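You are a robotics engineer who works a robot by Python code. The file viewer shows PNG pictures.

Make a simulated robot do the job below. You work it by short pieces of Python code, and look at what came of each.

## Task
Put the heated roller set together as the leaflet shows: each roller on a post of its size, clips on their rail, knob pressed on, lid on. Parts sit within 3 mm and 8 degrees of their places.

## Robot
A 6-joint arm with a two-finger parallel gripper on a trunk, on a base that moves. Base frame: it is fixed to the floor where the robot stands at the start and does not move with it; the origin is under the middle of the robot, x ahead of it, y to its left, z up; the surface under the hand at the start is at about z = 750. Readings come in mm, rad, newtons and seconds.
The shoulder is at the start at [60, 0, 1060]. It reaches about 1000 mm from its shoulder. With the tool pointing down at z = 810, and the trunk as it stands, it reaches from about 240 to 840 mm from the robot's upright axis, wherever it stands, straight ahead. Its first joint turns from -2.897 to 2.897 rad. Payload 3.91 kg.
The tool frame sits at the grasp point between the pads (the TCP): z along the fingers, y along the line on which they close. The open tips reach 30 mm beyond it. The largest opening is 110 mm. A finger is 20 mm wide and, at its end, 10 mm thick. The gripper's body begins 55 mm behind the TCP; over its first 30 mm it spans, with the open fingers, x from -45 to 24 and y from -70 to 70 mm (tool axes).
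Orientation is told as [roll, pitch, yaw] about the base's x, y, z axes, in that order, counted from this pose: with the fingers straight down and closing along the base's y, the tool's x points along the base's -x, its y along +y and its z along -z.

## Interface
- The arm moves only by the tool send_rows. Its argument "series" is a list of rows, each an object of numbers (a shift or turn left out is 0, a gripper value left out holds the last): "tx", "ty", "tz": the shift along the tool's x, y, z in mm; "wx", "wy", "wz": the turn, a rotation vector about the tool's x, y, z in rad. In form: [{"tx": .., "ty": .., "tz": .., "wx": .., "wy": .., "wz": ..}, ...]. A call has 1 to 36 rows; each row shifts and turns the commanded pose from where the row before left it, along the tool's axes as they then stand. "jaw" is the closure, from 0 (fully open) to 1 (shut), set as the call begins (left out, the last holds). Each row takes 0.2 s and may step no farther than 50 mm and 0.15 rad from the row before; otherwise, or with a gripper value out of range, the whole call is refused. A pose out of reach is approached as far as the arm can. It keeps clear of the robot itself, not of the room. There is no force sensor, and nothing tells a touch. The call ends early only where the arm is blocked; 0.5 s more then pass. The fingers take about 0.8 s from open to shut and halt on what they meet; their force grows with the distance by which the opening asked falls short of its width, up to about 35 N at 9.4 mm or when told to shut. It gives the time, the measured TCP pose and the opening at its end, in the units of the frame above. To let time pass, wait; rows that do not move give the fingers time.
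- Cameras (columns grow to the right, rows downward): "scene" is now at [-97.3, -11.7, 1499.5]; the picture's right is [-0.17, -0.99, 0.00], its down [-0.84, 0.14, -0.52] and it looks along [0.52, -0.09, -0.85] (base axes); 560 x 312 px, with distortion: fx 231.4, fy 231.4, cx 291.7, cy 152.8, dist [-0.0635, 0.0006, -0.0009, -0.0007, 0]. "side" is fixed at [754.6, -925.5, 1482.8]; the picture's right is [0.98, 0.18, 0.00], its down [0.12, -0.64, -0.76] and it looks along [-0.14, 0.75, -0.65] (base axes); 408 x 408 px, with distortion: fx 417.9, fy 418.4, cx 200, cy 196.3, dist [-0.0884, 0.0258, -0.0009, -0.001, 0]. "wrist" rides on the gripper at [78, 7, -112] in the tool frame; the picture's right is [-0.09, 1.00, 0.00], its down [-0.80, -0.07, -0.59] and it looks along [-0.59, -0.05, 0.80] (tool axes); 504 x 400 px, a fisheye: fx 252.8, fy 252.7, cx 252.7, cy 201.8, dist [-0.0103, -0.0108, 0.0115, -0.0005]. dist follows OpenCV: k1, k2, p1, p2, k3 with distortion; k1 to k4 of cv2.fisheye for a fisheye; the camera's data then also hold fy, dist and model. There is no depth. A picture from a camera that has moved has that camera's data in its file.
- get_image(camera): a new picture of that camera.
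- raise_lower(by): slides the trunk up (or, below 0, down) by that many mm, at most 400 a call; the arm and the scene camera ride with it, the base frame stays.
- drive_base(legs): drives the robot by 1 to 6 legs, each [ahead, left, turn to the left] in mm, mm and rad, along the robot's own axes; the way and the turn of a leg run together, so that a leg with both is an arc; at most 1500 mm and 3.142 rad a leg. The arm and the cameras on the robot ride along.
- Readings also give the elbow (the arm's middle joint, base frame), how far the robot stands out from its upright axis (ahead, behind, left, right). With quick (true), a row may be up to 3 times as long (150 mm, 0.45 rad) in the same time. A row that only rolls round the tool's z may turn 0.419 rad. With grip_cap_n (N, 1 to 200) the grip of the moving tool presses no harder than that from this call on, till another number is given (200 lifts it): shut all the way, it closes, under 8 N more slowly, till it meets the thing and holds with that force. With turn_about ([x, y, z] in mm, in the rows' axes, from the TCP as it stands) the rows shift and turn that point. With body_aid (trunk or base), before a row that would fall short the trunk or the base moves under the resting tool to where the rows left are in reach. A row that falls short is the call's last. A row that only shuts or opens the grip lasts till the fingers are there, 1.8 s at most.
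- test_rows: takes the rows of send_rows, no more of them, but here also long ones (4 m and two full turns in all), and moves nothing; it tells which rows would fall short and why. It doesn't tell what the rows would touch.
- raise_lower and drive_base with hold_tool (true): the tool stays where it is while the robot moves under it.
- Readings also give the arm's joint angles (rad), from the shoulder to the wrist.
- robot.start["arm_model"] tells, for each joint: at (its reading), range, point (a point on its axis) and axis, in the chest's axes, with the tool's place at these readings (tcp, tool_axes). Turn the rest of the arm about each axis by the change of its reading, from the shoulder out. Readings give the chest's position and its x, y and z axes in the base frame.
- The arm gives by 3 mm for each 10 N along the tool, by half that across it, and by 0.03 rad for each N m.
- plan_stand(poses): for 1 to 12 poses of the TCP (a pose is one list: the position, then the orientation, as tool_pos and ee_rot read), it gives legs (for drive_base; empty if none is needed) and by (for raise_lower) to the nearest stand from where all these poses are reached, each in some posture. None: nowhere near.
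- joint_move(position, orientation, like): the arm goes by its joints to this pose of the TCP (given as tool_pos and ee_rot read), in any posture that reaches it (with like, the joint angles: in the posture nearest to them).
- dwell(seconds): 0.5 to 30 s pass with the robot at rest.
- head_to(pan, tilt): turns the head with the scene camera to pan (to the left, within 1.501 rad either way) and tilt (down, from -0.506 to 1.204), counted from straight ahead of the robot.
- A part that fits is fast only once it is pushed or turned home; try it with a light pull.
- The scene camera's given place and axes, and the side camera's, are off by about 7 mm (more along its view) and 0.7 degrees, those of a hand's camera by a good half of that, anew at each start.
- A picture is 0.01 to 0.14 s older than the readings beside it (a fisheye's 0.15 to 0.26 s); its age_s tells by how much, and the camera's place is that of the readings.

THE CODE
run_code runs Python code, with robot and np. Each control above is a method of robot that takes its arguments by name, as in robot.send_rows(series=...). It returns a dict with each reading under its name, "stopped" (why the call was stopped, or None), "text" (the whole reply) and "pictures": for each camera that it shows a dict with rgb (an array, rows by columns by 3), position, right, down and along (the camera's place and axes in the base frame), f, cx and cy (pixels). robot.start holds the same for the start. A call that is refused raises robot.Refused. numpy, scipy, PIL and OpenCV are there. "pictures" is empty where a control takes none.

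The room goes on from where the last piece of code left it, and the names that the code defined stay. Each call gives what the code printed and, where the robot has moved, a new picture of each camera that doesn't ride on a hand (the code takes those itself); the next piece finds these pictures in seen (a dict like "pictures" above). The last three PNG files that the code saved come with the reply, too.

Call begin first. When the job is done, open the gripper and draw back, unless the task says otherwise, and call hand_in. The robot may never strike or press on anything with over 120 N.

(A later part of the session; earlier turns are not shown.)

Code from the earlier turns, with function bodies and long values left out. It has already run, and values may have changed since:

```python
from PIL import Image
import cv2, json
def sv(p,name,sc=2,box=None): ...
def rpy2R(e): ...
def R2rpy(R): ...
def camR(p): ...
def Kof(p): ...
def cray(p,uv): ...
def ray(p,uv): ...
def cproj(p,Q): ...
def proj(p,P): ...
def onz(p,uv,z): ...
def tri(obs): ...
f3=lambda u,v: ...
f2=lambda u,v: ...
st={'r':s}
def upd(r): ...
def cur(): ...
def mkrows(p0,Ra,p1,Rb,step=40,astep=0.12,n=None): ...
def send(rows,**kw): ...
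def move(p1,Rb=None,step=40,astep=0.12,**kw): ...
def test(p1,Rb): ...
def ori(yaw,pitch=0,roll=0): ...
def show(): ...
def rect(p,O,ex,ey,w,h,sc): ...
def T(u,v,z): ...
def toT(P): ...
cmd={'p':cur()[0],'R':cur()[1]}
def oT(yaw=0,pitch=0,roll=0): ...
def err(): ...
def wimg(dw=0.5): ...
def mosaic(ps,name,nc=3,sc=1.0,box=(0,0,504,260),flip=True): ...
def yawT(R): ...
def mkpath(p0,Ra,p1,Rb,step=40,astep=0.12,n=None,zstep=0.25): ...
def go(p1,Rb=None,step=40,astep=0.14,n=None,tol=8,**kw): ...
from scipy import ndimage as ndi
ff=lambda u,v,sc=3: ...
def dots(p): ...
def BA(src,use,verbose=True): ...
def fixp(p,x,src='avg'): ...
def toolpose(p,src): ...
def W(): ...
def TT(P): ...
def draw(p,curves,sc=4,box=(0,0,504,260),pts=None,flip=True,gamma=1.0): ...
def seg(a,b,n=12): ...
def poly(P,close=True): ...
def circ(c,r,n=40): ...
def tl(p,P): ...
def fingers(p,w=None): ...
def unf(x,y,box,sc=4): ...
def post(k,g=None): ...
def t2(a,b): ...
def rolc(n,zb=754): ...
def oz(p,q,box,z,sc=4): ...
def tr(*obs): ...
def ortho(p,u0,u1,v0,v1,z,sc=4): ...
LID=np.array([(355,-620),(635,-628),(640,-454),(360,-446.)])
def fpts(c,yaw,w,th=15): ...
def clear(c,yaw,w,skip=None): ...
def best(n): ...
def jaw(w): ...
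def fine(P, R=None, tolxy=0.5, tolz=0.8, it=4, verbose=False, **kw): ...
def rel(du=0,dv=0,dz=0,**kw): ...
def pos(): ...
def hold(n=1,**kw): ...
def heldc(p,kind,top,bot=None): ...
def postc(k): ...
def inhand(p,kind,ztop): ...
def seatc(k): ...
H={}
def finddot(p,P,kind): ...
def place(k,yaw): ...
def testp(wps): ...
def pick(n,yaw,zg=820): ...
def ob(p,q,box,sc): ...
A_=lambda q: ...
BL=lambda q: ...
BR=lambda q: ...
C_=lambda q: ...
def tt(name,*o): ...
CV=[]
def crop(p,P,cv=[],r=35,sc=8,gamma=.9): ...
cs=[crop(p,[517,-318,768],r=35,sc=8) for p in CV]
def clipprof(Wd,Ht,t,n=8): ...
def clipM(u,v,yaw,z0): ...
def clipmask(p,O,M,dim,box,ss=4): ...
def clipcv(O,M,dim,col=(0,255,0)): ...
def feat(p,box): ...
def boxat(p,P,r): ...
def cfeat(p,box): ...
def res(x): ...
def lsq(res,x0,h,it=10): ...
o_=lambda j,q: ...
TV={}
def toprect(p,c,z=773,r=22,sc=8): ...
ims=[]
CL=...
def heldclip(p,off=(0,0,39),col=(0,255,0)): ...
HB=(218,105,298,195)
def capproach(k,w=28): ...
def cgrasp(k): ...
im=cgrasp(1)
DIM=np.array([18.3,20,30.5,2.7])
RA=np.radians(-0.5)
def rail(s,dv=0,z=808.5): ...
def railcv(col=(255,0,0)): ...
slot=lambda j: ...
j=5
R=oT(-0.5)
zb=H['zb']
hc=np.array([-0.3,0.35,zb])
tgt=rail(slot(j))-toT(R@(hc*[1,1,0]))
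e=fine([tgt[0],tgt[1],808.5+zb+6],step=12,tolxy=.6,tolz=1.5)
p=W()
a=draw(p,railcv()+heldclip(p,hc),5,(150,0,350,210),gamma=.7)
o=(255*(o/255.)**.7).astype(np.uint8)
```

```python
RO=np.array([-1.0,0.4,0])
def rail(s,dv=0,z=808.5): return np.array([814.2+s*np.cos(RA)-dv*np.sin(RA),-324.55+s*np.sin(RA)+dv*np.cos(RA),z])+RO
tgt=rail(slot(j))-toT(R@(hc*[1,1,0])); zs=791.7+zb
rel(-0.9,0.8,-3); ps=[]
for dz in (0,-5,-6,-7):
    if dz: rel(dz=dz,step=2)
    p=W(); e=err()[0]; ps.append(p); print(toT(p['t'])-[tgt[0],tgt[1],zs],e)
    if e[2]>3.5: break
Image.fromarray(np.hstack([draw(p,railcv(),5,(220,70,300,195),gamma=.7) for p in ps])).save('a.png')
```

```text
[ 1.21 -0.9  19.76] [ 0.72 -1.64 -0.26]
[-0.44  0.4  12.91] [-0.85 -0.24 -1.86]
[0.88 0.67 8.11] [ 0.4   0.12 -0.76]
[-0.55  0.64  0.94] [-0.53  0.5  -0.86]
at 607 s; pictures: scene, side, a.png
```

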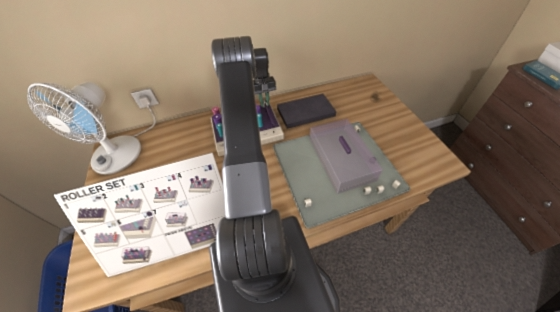

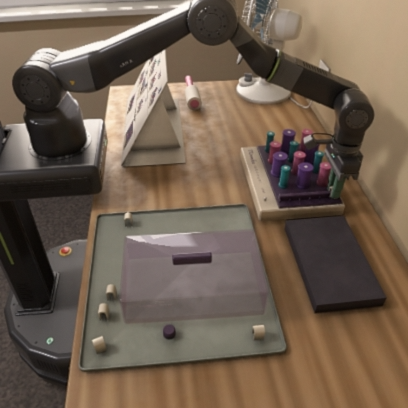

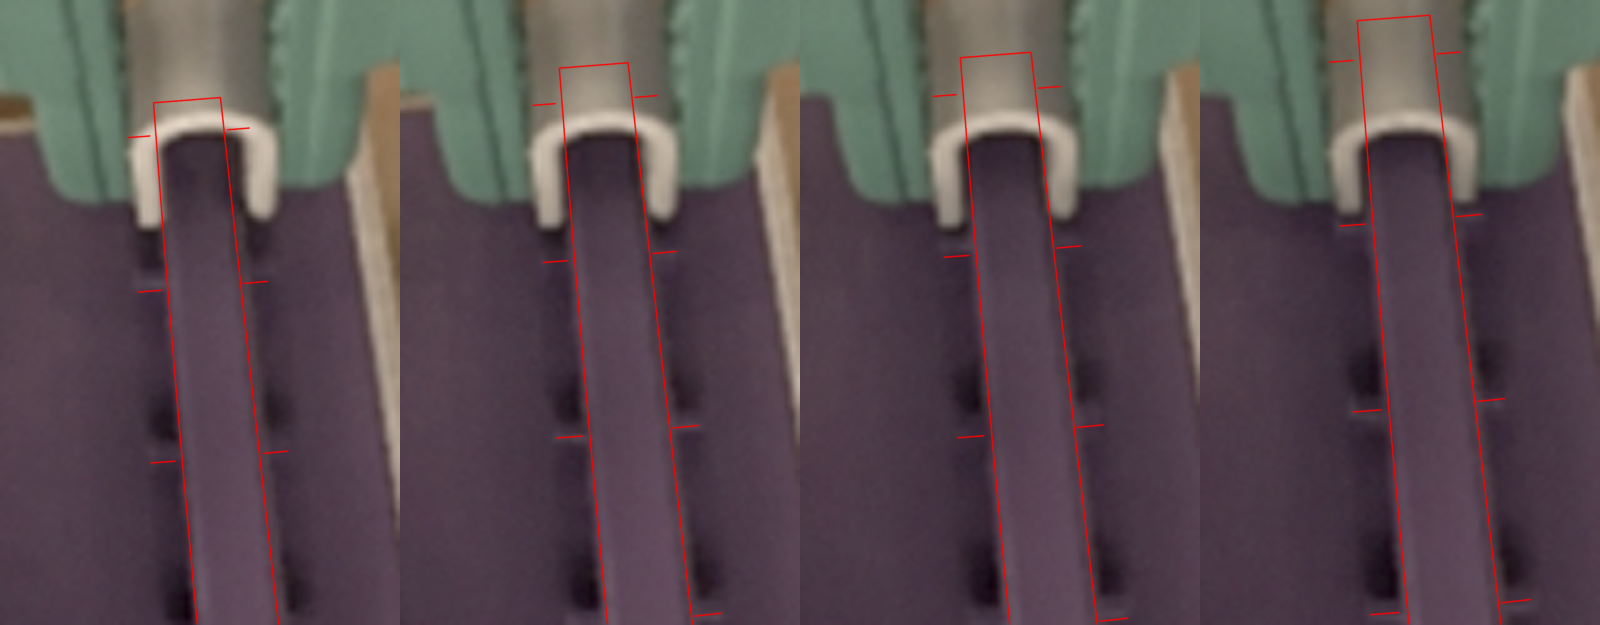

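```python
for dz in (-3,-2):
    rel(dz=dz,step=2); p=W(); print(toT(p['t'])-[tgt[0],tgt[1],zs],err()[0])
pa=p
rel(dz=3); hold(1,jaw=jaw(26)); hold(3); pb=W()
rel(dz=30,step=6); pc=W()
def seatclip(j,col=(0,255,0)): c=rail(slot(j)); return clipcv(*clipM(c[0],c[1],-.5,791.7),DIM,col)
Image.fromarray(np.hstack([draw(p,seatclip(j),6,(215,80,300,200),gamma=.7) for p in (pa,pb,pc)])).save('a.png')
```

```text
[ 1.01 -0.49 -0.07] [ 1.08 -1.12  1.44]
[ 1.07 -0.5   0.1 ] [ 0.98 -1.09  3.44]
at 614 s; pictures: scene, side, a.png
```

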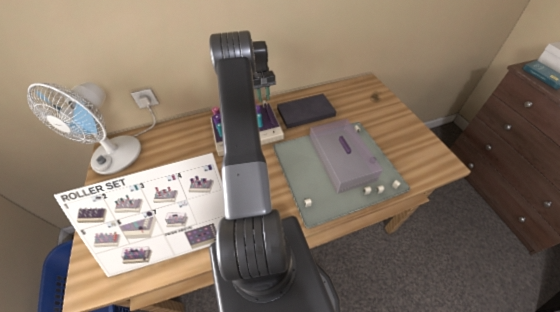

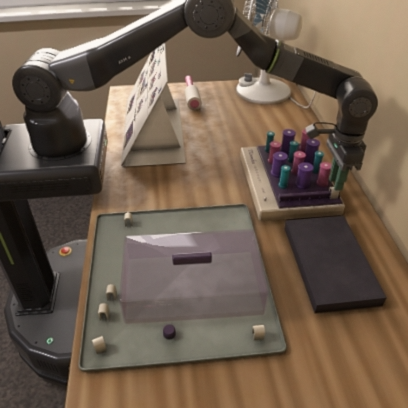

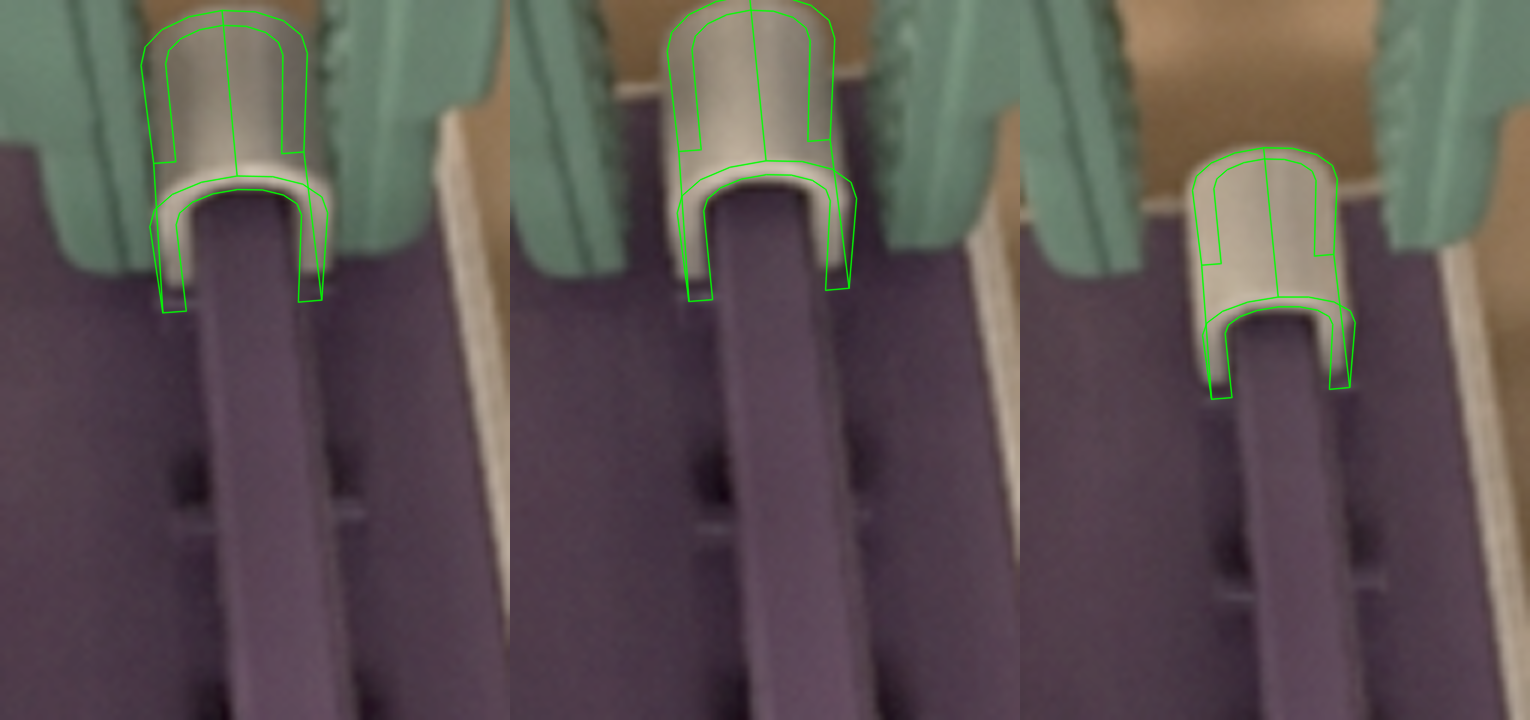

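```python
clips_on=[5]
def cplace(k,j):
    R=oT(-0.5); zb=H['zb']; pg=H['pg']; hx=((TT([*CL[k][:2],754])[0]-pg['t'])@pg['Rt'])[0]
    hc=np.array([hx*.7,0.35,zb]); H['hc']=hc; print(' hc',hc)
    tgt=rail(slot(j))-toT(R@(hc*[1,1,0])); zs=791.7+zb
    go(T(tgt[0],tgt[1],915),R)
    e=fine([tgt[0],tgt[1],zs+21.5],step=10,tolxy=.7,tolz=1.5,it=5); p0=W(); print(' hover',toT(p0['t'])-[tgt[0],tgt[1],zs]); H['p0']=p0
    b0=err()[0][2]
    for dz in (-8,-6,-6):
        rel(dz=dz,step=2); p=W(); e=err()[0]; print('  ',toT(p['t'])-[tgt[0],tgt[1],zs],e); H['p1']=p
        if e[2]>3.3: raise RuntimeError('blocked')
    go(np.r_[cmd['p'][:2],zs-3.5],step=2); pa=W(); d=toT(pa['t'])-[tgt[0],tgt[1],zs]; print('   seat',d)
    if d[2]>1.8: raise RuntimeError('high')
    rel(dz=3); hold(1,jaw=jaw(26)); hold(3)
    rel(dz=30,step=6); pc=W(); clips_on.append(j); rel(dz=50,step=20)
    bx=(215,60,300,200)
    return np.hstack([draw(p0,railcv()+heldclip(p0,hc),5,bx,gamma=.7),draw(pa,[],5,bx,gamma=.7),draw(pc,seatclip(j),5,bx,gamma=.7)])
rel(dz=50,step=20)
p0=capproach(6); im=cgrasp(6); Image.fromarray(im).save('a.png')
Image.fromarray(cplace(6,4)).save('b.png')
p=TV[3]
lidcv=lambda z:TT(poly([np.r_[q,z] for q in LID]))
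Image.fromarray(draw(p,[lidcv(754),(lidcv(828),(255,0,0))],6,(160,0,360,130))).save('c.png')
```

```text
at grasp [-0.54 -0.2   0.4 ] [-0.43 -0.37 39.39] [0.808, 1.307, 0.0, 0.777, -0.003, 1.054, -0.799]
 closed [ 0.28  0.24 39.19] 17.2
 open 17.2
 hc [ 0.1   0.35 39.19]
 hover [ 0.65  0.37 22.44]
   [ 0.66 -0.1  13.23] [ 0.31 -0.51  0.31]
   [-0.24 -0.65  7.87] [-0.92 -0.46  0.11]
   [ 0.29 -0.79  2.46] [ 0.12 -0.45  0.71]
   seat [ 0.22  0.94 -0.52]
at 647 s; pictures: scene, side, a.png, b.png, c.png
```

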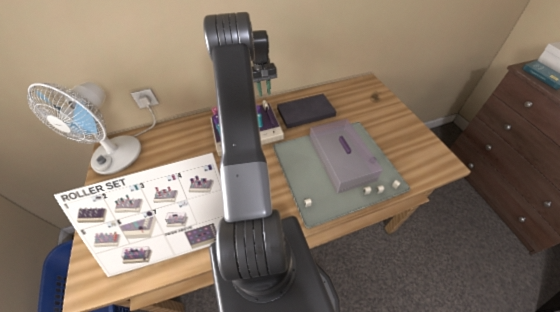

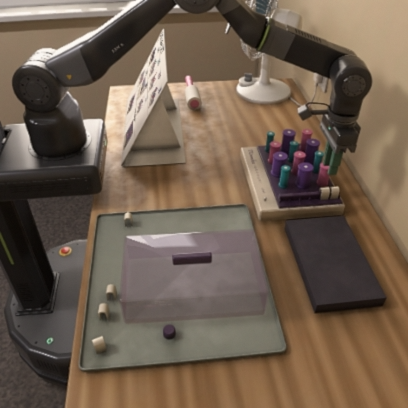

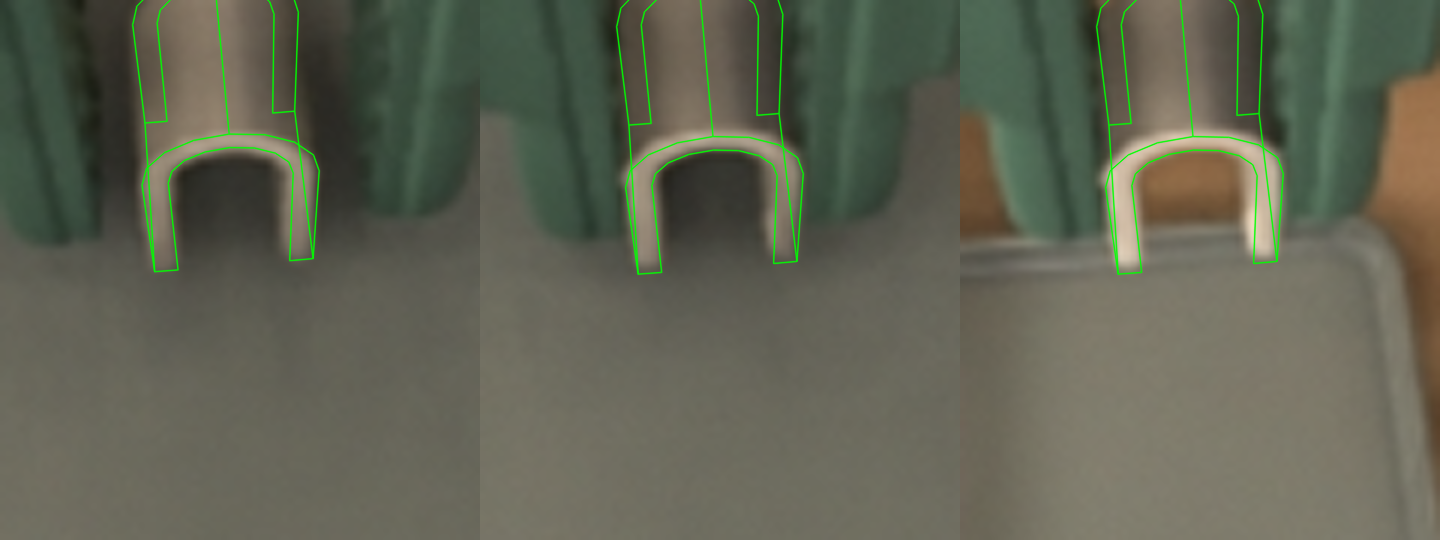

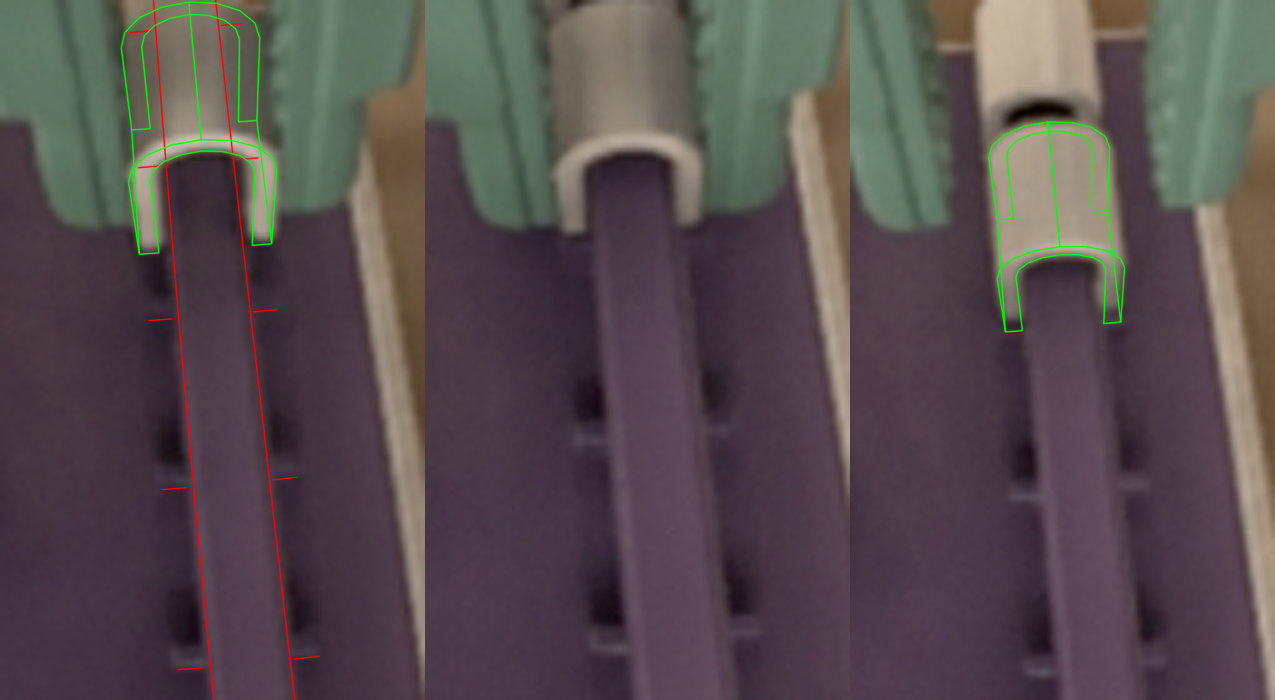

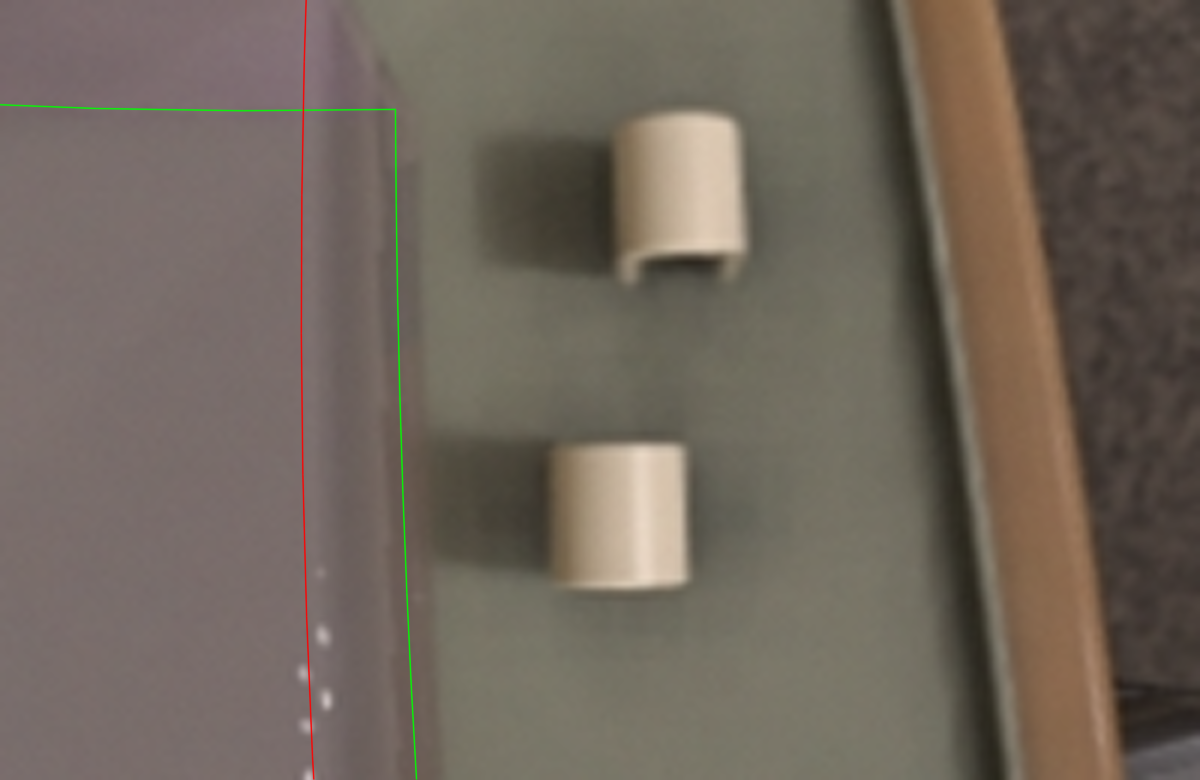

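```python
RO=np.array([-0.4,0.3,0])
p0=capproach(2); a1=cgrasp(2); b1_=cplace(2,3)
p0=capproach(5); a2=cgrasp(5); b2_=cplace(5,2)
Image.fromarray(np.vstack([a1,a2])).save('a.png'); Image.fromarray(np.vstack([b1_,b2_])).save('b.png')
```

```text
at grasp [0.13 0.41 0.6 ] [ 1.    0.24 39.7 ] [0.599, 0.927, 0.0, 2.229, 0.005, -0.014, 0.995]
 closed [ 0.38 -0.78 40.15] 17.1
 open 17.1
 hc [ 0.43  0.35 40.15]
 hover [ 0.78 -1.08 21.89]
   [ 0.53 -0.59 16.33] [ 0.85 -0.39  3.14]
   [1.93 0.03 8.53] [2.29 0.23 1.14]
   [ 0.91 -0.64  1.35] [ 1.19 -1.01  0.34]
   seat [ 1.27 -0.33 -0.74]
 at grasp [-0.13  0.75  0.8 ] [-0.14  0.98 40.45] [1.22, 1.075, 0.0, 1.365, 0.0, 0.7, -1.571]
 closed [-0.2   0.71 40.27] 17.2
 open 17.2
 hc [ 0.05  0.35 40.27]
 hover [-0.43  1.16 20.65]
   [-1.68  0.15 13.19] [-1.07 -1.36  0.67]
   [-0.49  0.89  6.34] [ 0.44 -0.14 -0.43]
   [-0.38 -0.28  0.41] [ 0.68 -1.46 -0.53]
   seat [ 0.54  0.2  -0.1 ]
at 723 s; pictures: scene, side, a.png, b.png
```

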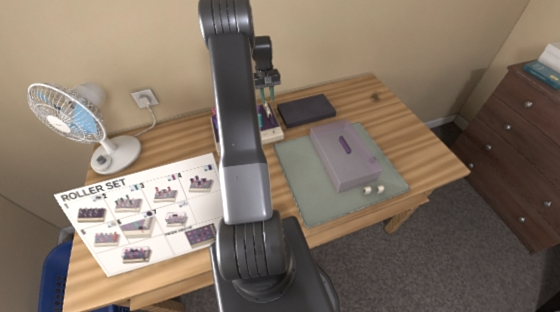

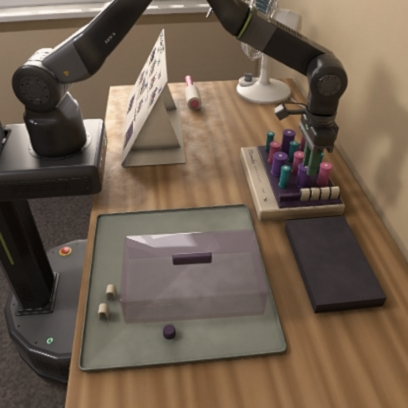

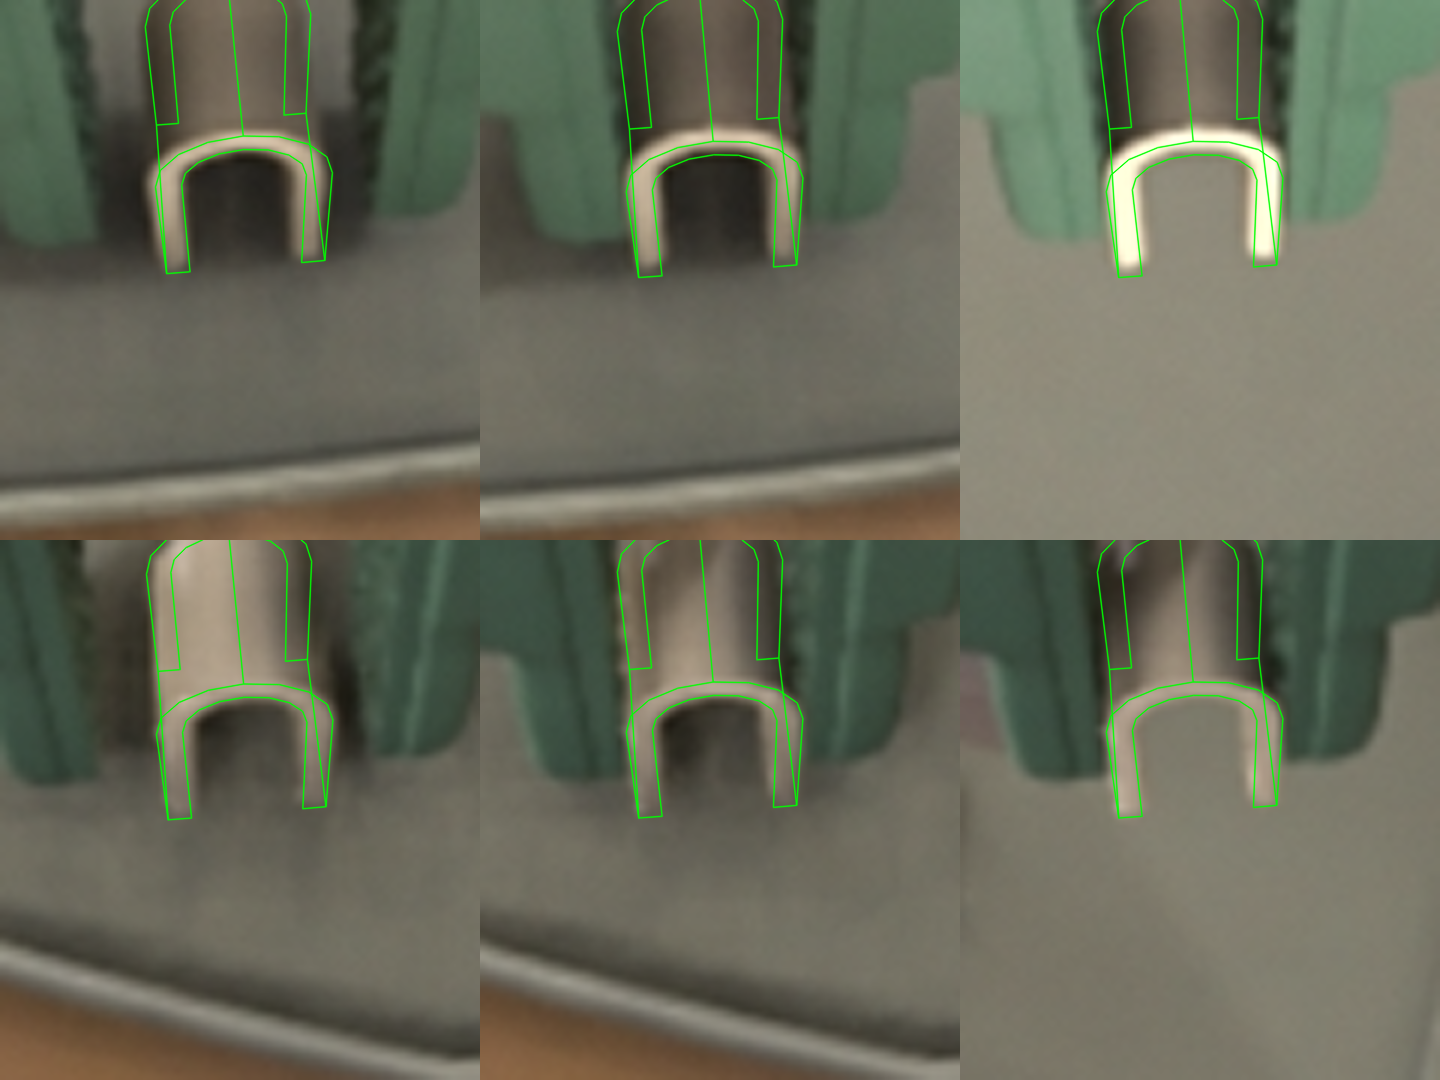

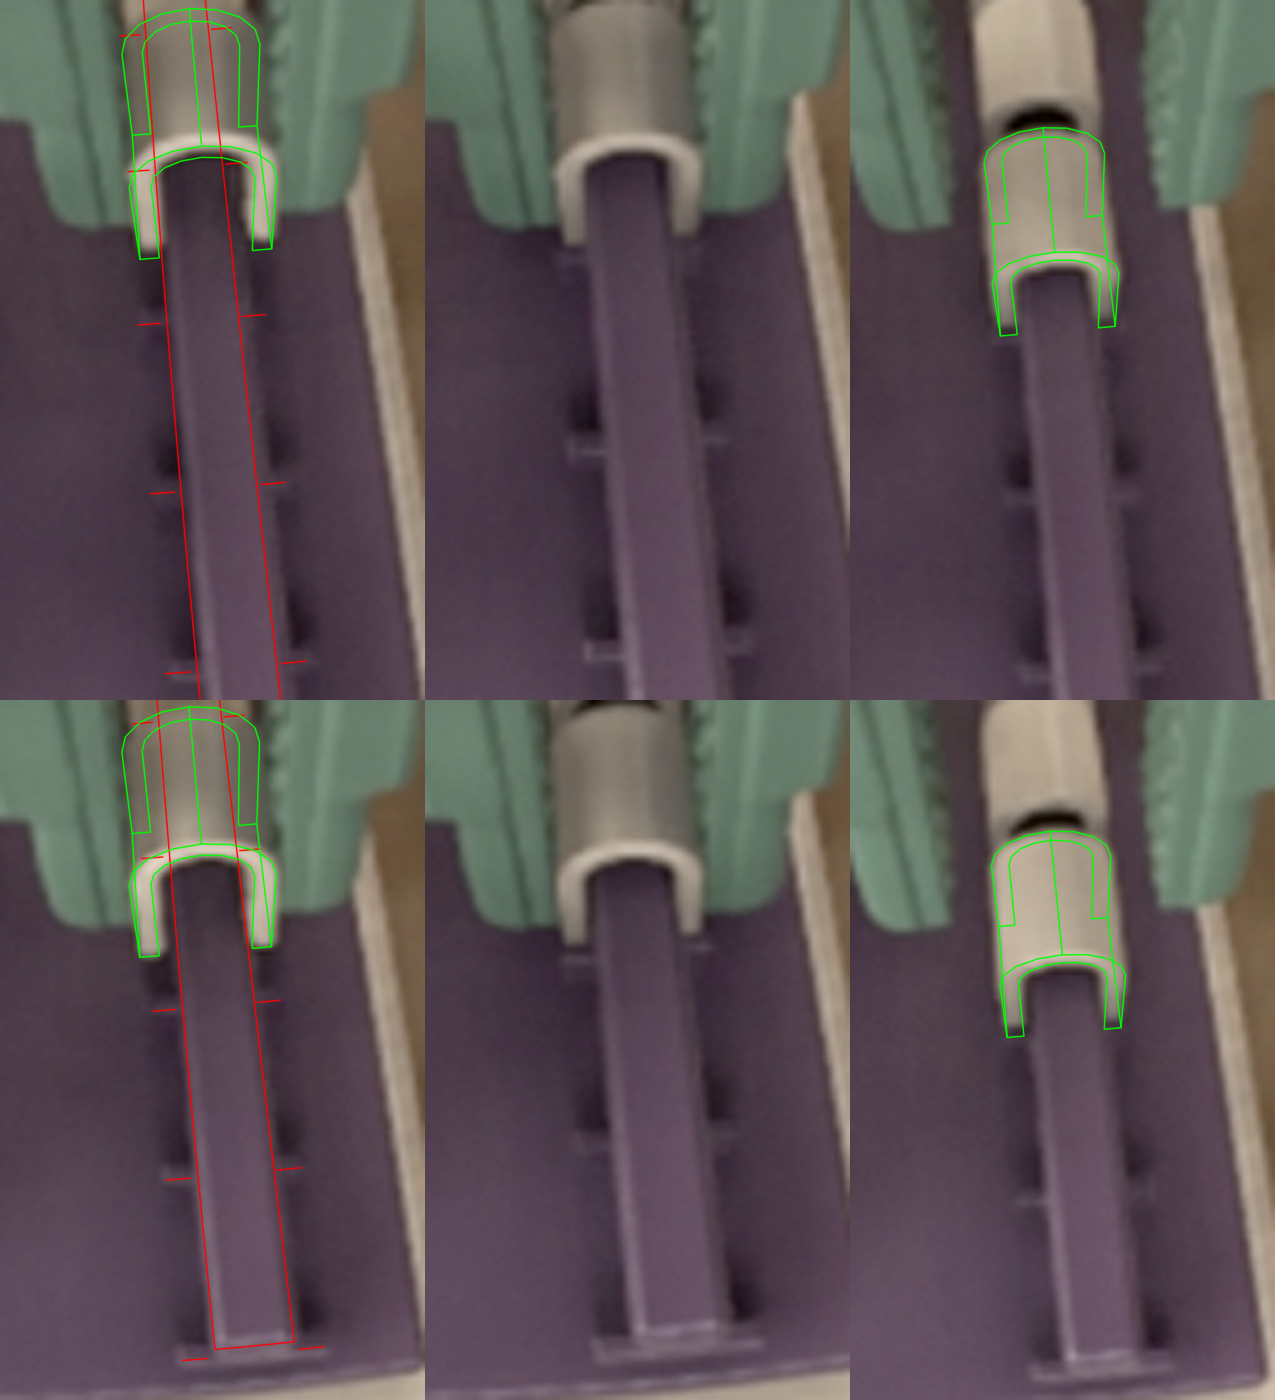

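```python
RO=np.array([-0.1,0.1,0])
p0=capproach(4); a1=cgrasp(4); b1_=cplace(4,1)
Image.fromarray(a1).save('a.png'); Image.fromarray(b1_).save('b.png')
CL['3e']=[324.6,-551.2,-5.7]
p0=capproach('3e',32)
Image.fromarray(draw(p0,clipcv(*clipM(*CL[3],754),DIM),6,(180,70,330,220))).save('c.png')
```

```text
at grasp [-0.44  0.41  0.2 ] [-0.15  0.9  39.55] [1.159, 1.002, 0.0, 1.599, -0.002, 0.536, 0.482]
 closed [ 0.14  2.   39.19] 17.4
 open 17.4
 hc [-1.39  0.35 39.19]
 hover [-0.59  0.25 21.88]
   [-0.92 -0.32 13.52] [ 0.76 -1.35  0.53]
   [-0.8   0.77  8.73] [ 0.81 -0.11  1.83]
   [-1.29  0.05  1.35] [ 0.24 -0.99  0.33]
   seat [-1.1   0.6  -1.19]
at 767 s; pictures: scene, side, a.png, b.png, c.png
```

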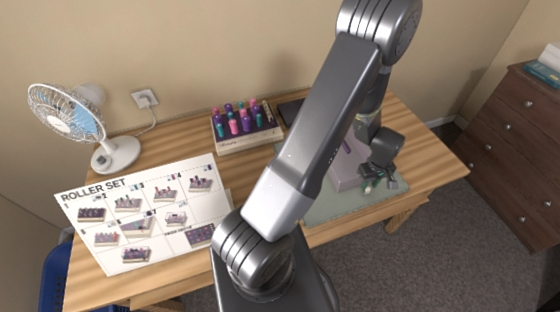

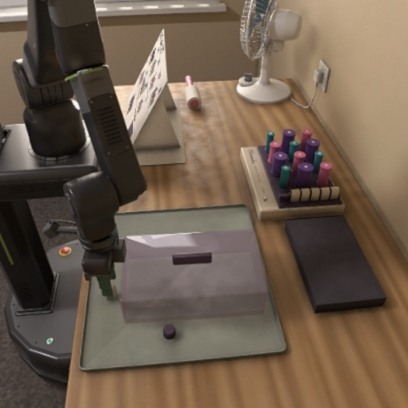

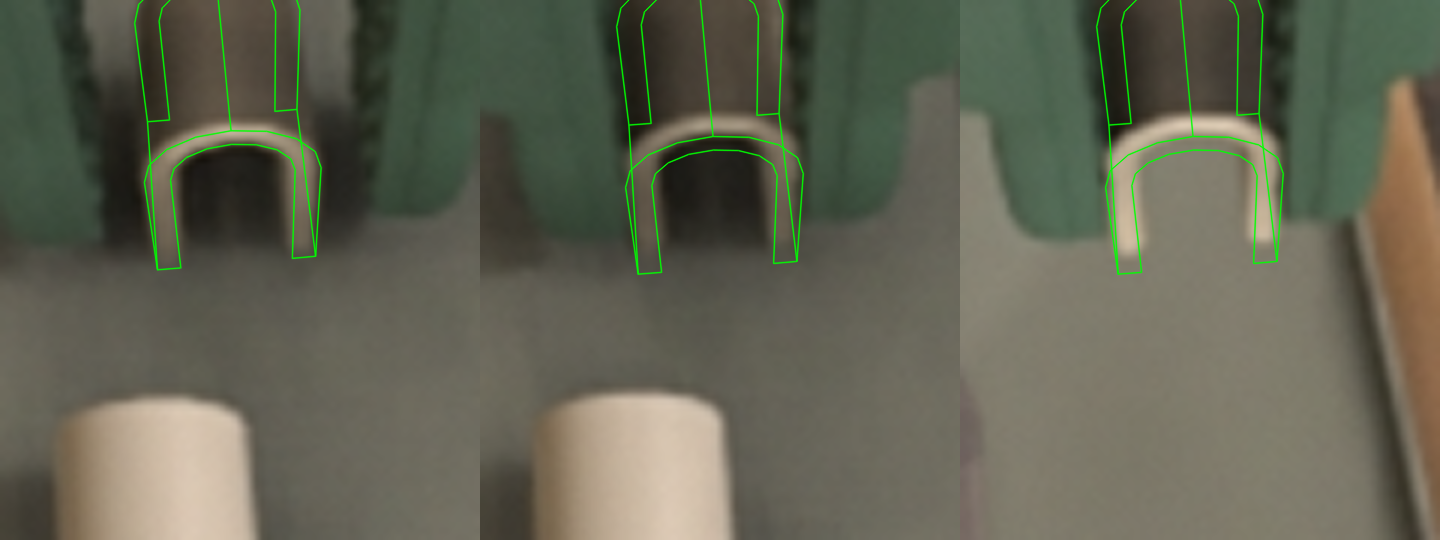

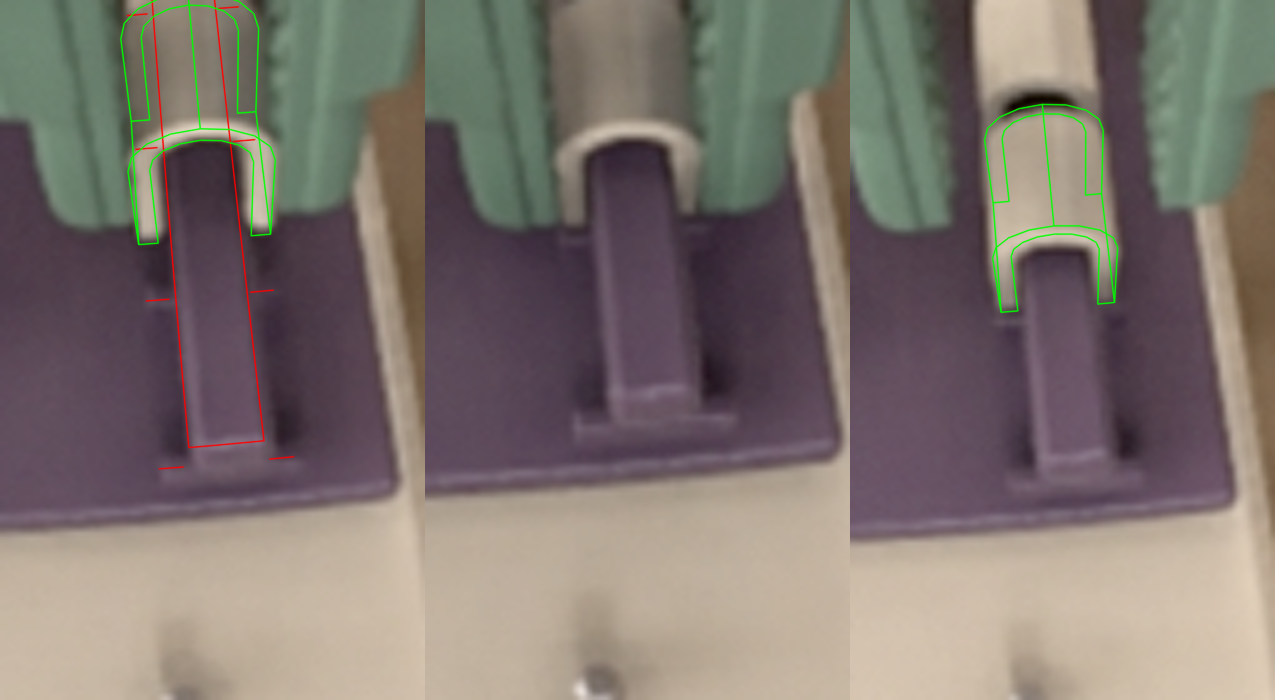

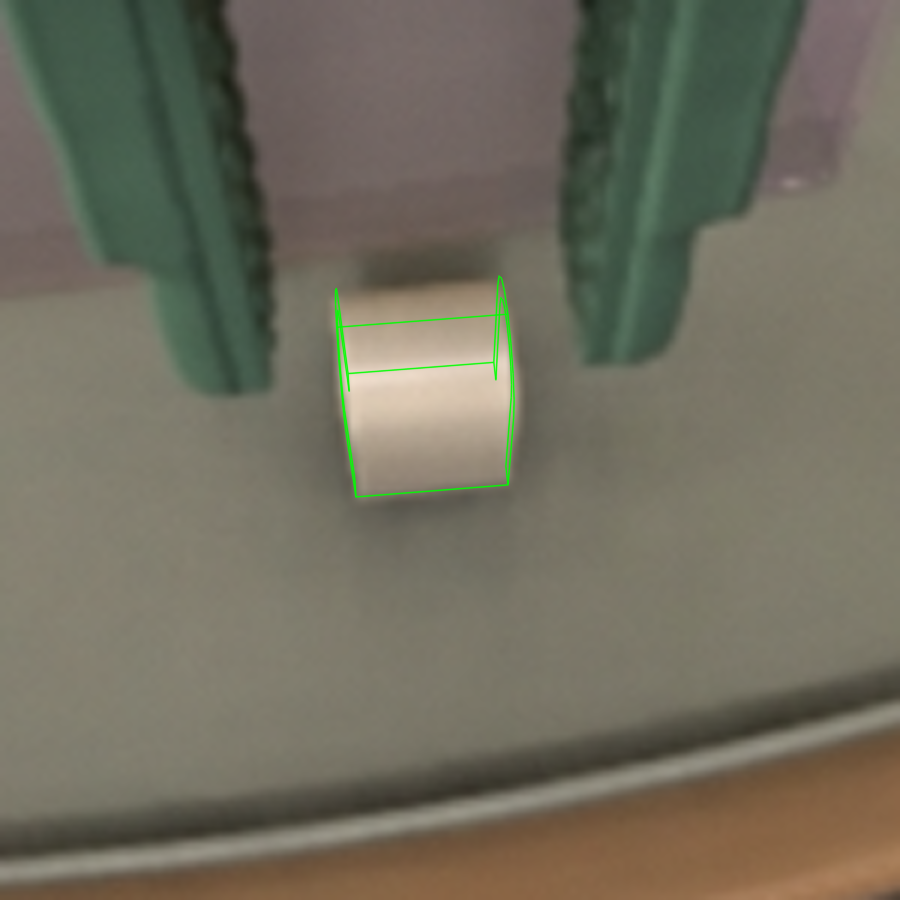

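```python
a1=cgrasp('3e'); zb=H['zb']
go(T(540,-365,910),oT(-90)); go(T(540,-365,815),step=20)
fine([540,-365,754+zb+5],tolxy=2,tolz=1,it=2,step=6)
rel(dz=-6,step=2); p=W(); print(toT(p['t']),err()[0],zb)
if err()[0][2]<0.3: rel(dz=-1.5); p=W(); print(toT(p['t']),err()[0])
hold(1,jaw=jaw(32)); hold(3); rel(dz=45,step=8)
go(T(623,-369,850),oT(0)); p=W(); TV['3b']=p
a,c,l,an=toprect(p,[540,-365]); print(c,l,an)
Image.fromarray(a).save('a.png')
```

```text
at grasp [ 1.27 -0.36 -0.5 ] [ 0.78 -0.67 38.61] [1.089, 0.972, 0.0, 1.716, -0.009, 0.452, -0.979]
 closed [ 0.5  -1.06 39.01] 19.6
 open 19.6
[ 540.7  -364.35  792.04] [-0.65 -0.36  2.94] 39.0063562818973
[ 539.69 -364.44] [17.38 21.38] [-90.   0.]
at 793 s; pictures: scene, side, a.png
```

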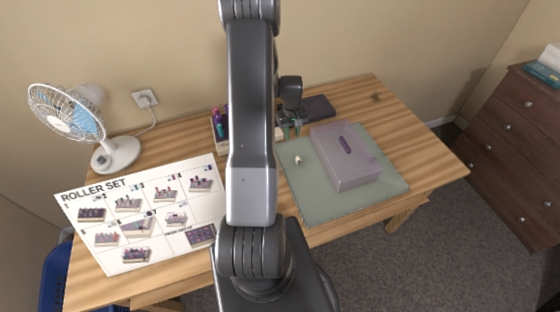

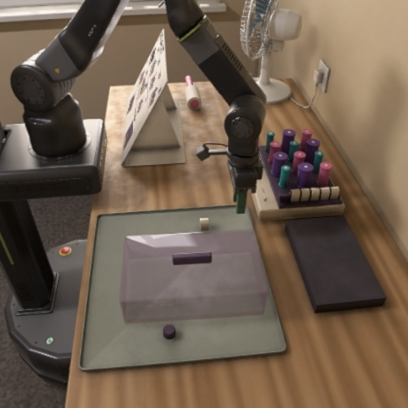

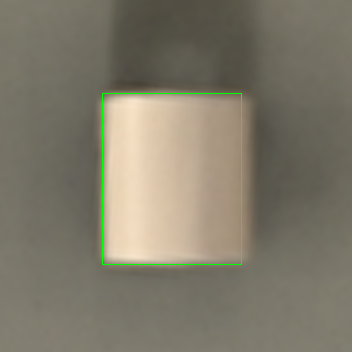

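```python
CL['3b']=[539.8,-365.0,0]
p0=capproach('3b'); a1=cgrasp('3b'); b1_=cplace('3b',0)
Image.fromarray(np.vstack([cv2.resize(a1,(1275,478)),b1_])).save('b.png')
SH=[]
go(T(720,-330,915),jaw=jaw(50))
for (u,v,z,yw) in [(787,-318,890,0),(700,-314,840,0),(704,-330,840,90),(704,-300,840,-90)]:
    go(np.r_[cmd['p'][:2],900]); go(T(u,v,900),oT(yw)); go(T(u,v,z),step=20); SH.append(W())
shaft=np.array([703.9,-314,793.7])
cs=[crop(p,shaft,r=18,sc=10,gamma=1.3) for p in SH]; print([tuple(map(int,c[1])) for c in cs])
Image.fromarray(np.hstack([c[0] for c in cs])).save('c.png')
```

```text
at grasp [0.32 1.22 0.1 ] [ 0.56  1.   39.38] [0.428, 0.956, 0.0, 1.758, 0.007, 0.429, -0.426]
 closed [ 1.15  1.76 39.73] 16.9
 open 16.9
 hc [ 0.75  0.35 39.73]
 hover [ 0.37  0.71 21.78]
   [ 0.58  0.2  14.12] [-0.07  0.07  2.42]
   [0.37 0.15 7.67] [-0.91 -0.3   0.82]
   [-0.3   0.44  6.56] [-1.06 -0.47  6.42]
Traceback (most recent call last):
  File "code47", line 3, in <module>
    p0=capproach('3b'); a1=cgrasp('3b'); b1_=cplace('3b',0)
                                             ~~~~~~^^^^^^^^
  File "code43", line 12, in cplace
    if e[2]>3.3: raise RuntimeError('blocked')
                 ^^^^^^^^^^^^^^^^^^^^^^^^^^^^^
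RuntimeError: blocked
at 819 s; pictures: scene, side
```

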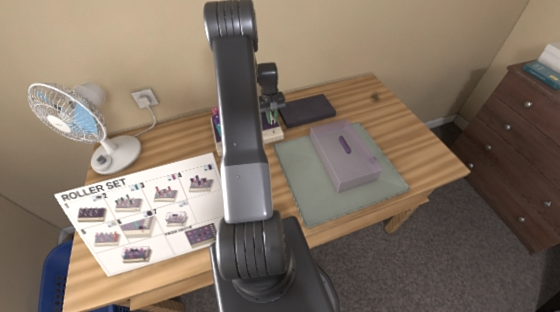

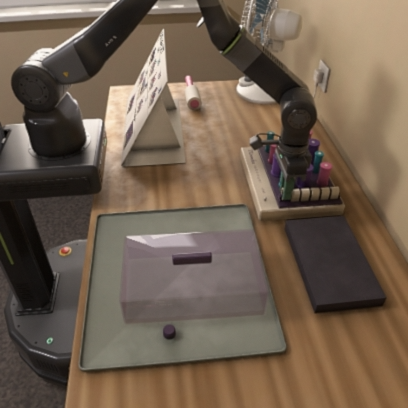

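```python
p1=H['p1']; rel(dz=9,step=3); p2=W(); hc=H['hc']
tgt=rail(slot(0))-toT(cmd['R']@(hc*[1,1,0])); zs=791.7+H['zb']; print(toT(p2['t'])-[tgt[0],tgt[1],zs])
Image.fromarray(np.hstack([draw(H['p'],heldclip(H['p'],hc),7,(220,85,295,195),gamma=.7),draw(p1,[],7,(220,85,295,195),gamma=.7),draw(p2,railcv(),7,(220,85,295,195),gamma=.7)])).save('a.png')
```

```text
[ 1.29  0.49 10.46]
at 820 s; pictures: scene, side, a.png
```

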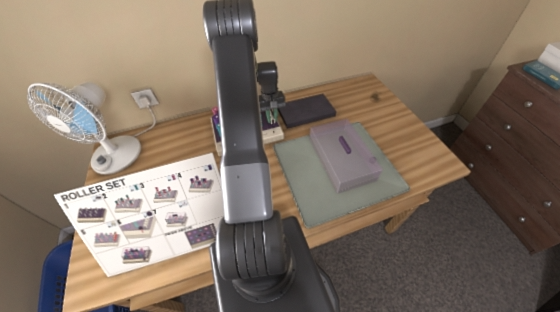

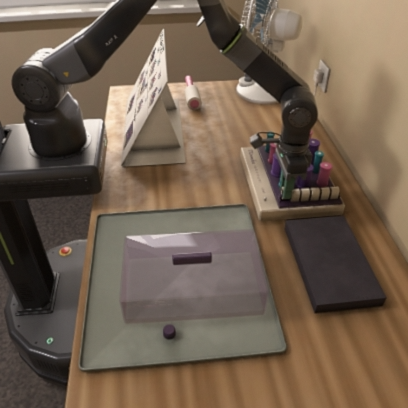

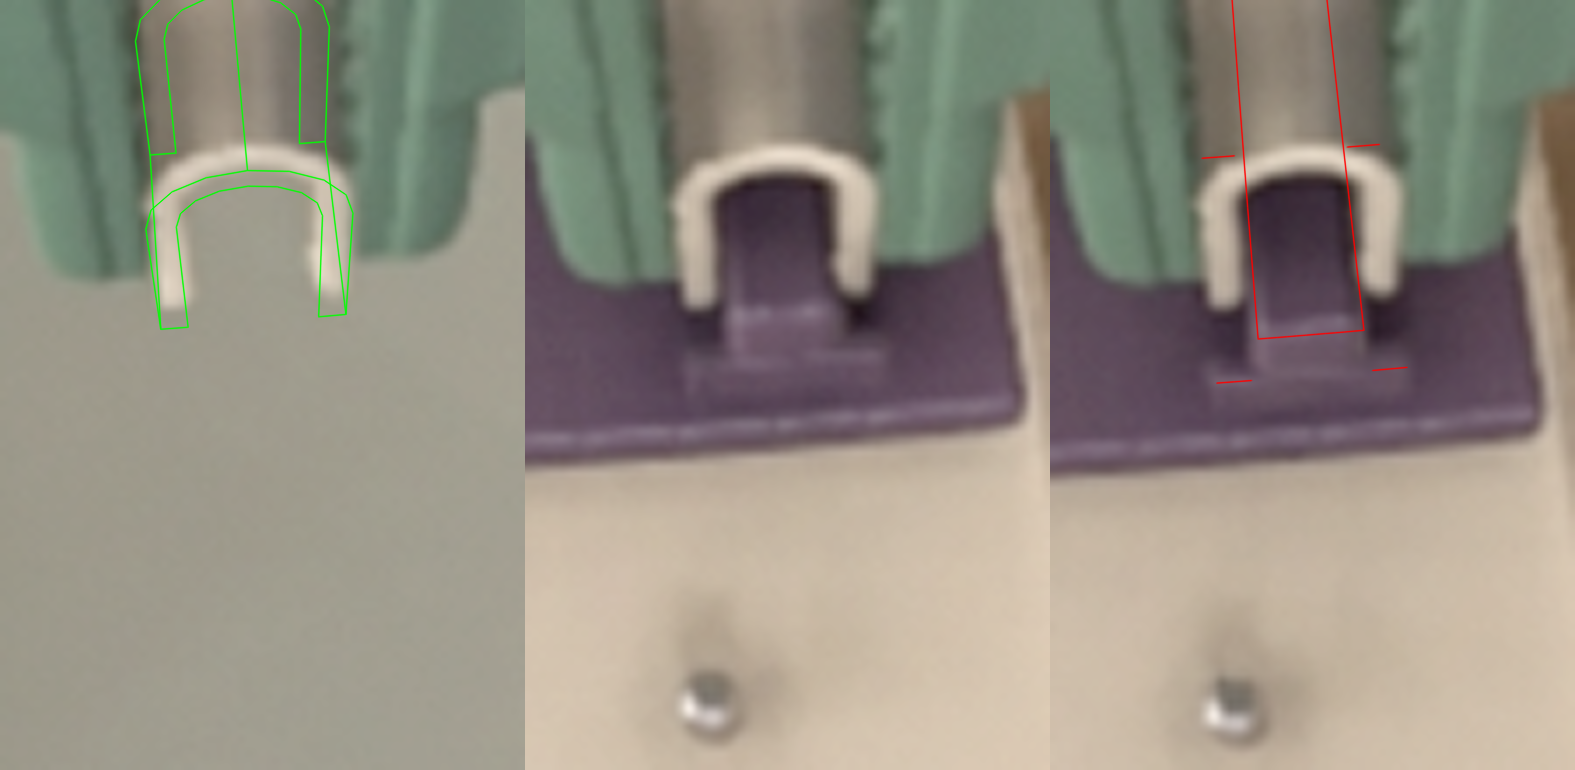

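```python
rel(du=-2.8,dv=-0.3); ps=[W()]
for dz in (-5,-4):
    rel(dz=dz,step=2); p=W(); e=err()[0]; print(toT(p['t'])-[tgt[0],tgt[1],zs],e); ps.append(p)
    if e[2]>3.3: break
Image.fromarray(np.hstack([draw(p,[],7,(220,85,295,195),gamma=.7) for p in ps])).save('a.png')
```

```text
[-2.76  0.76  6.21] [-1.14  0.69  1.82]
[-1.17 -1.03  1.56] [ 0.81 -1.56  1.32]
at 824 s; pictures: scene, side, a.png
```

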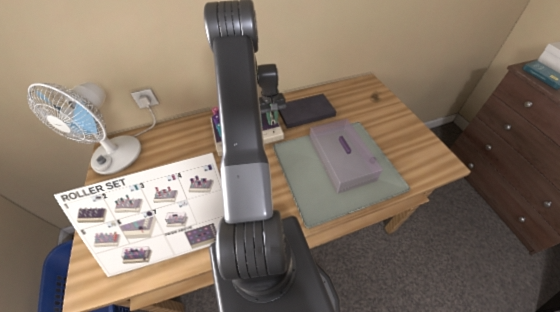

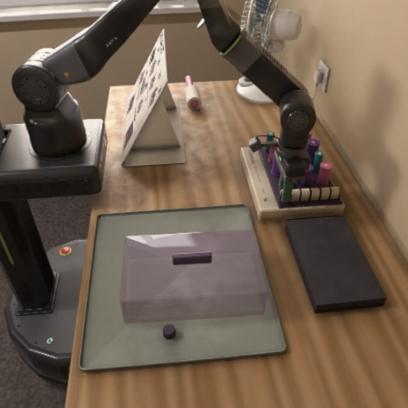

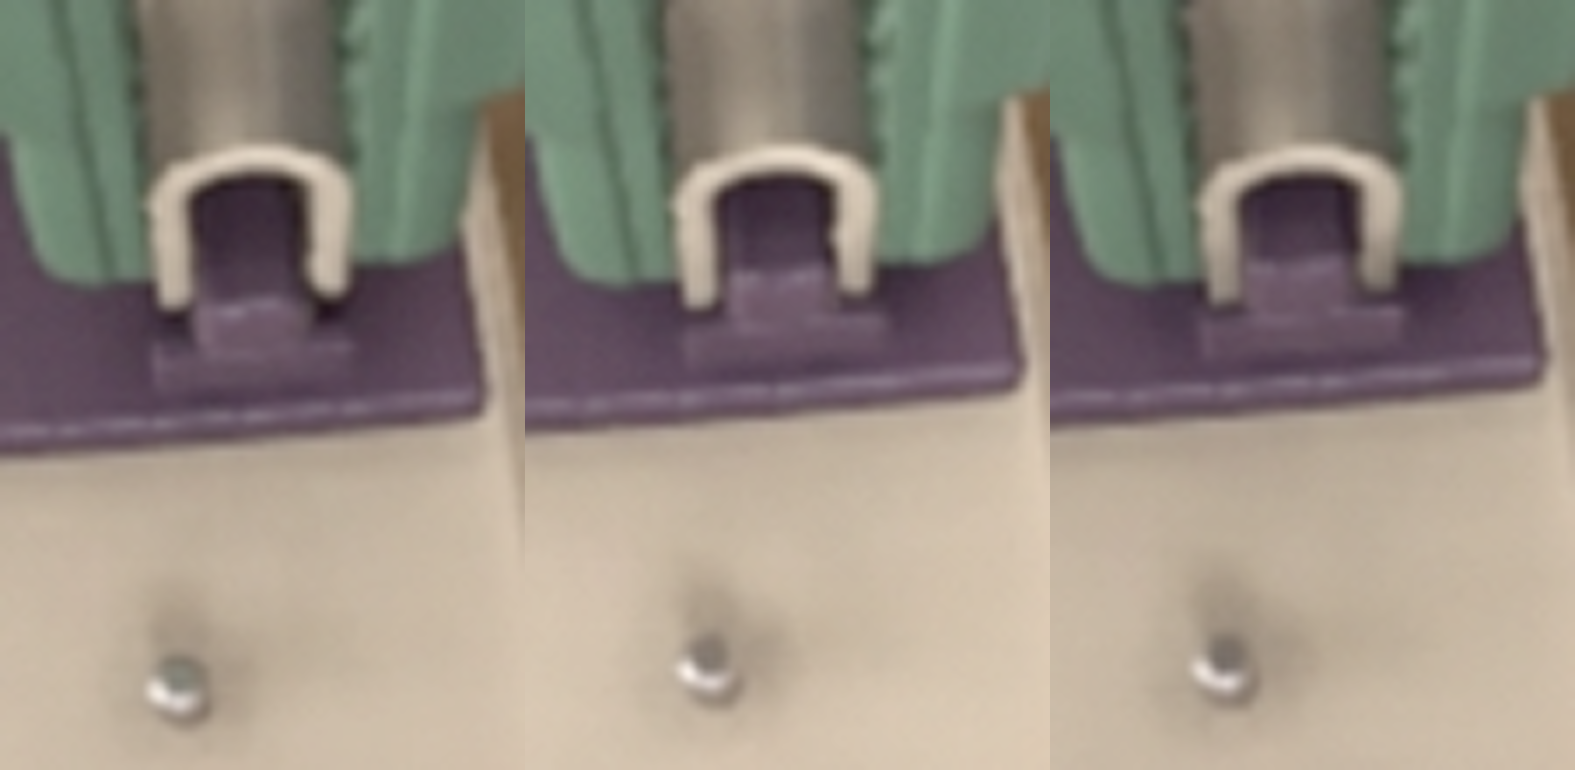

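```python
rel(du=-0.5,dz=-3.8,step=2); p=W(); print(toT(p['t'])-[tgt[0],tgt[1],zs],err()[0])
rel(dz=3); hold(1,jaw=jaw(26)); hold(3); rel(dz=30,step=6); rel(dz=45,step=20); clips_on.append(0)
SH=[]
hold(1,jaw=jaw(60))
for (u,v,z,yw) in [(787,-318,895,0),(690,-314,845,0),(690,-325,850,90),(690,-310,850,-90),(815,-370,870,90)]:
    go(np.r_[cmd['p'][:2],905]); go(T(u,v,905),oT(yw)); go(T(u,v,z),step=20); SH.append(W())
shaft=np.array([703.9,-314,793.7])
cs=[crop(p,shaft,r=18,sc=10,gamma=1.3) for p in SH[:4]]; SB=[tuple(map(int,c[1])) for c in cs]; print(SB)
Image.fromarray(np.hstack([c[0] for c in cs])).save('c.png')
Image.fromarray(draw(SH[4],sum([seatclip(j) for j in range(6)],[]),5,(110,90,400,230),gamma=.8)).save('a.png')
```

```text
[-2.83  0.12 -0.11] [-0.42 -0.    4.12]
[(236, 23, 272, 59), (242, 150, 278, 186), (226, 148, 262, 184), (258, 137, 294, 173)]
at 856 s; pictures: scene, side, c.png, a.png
```

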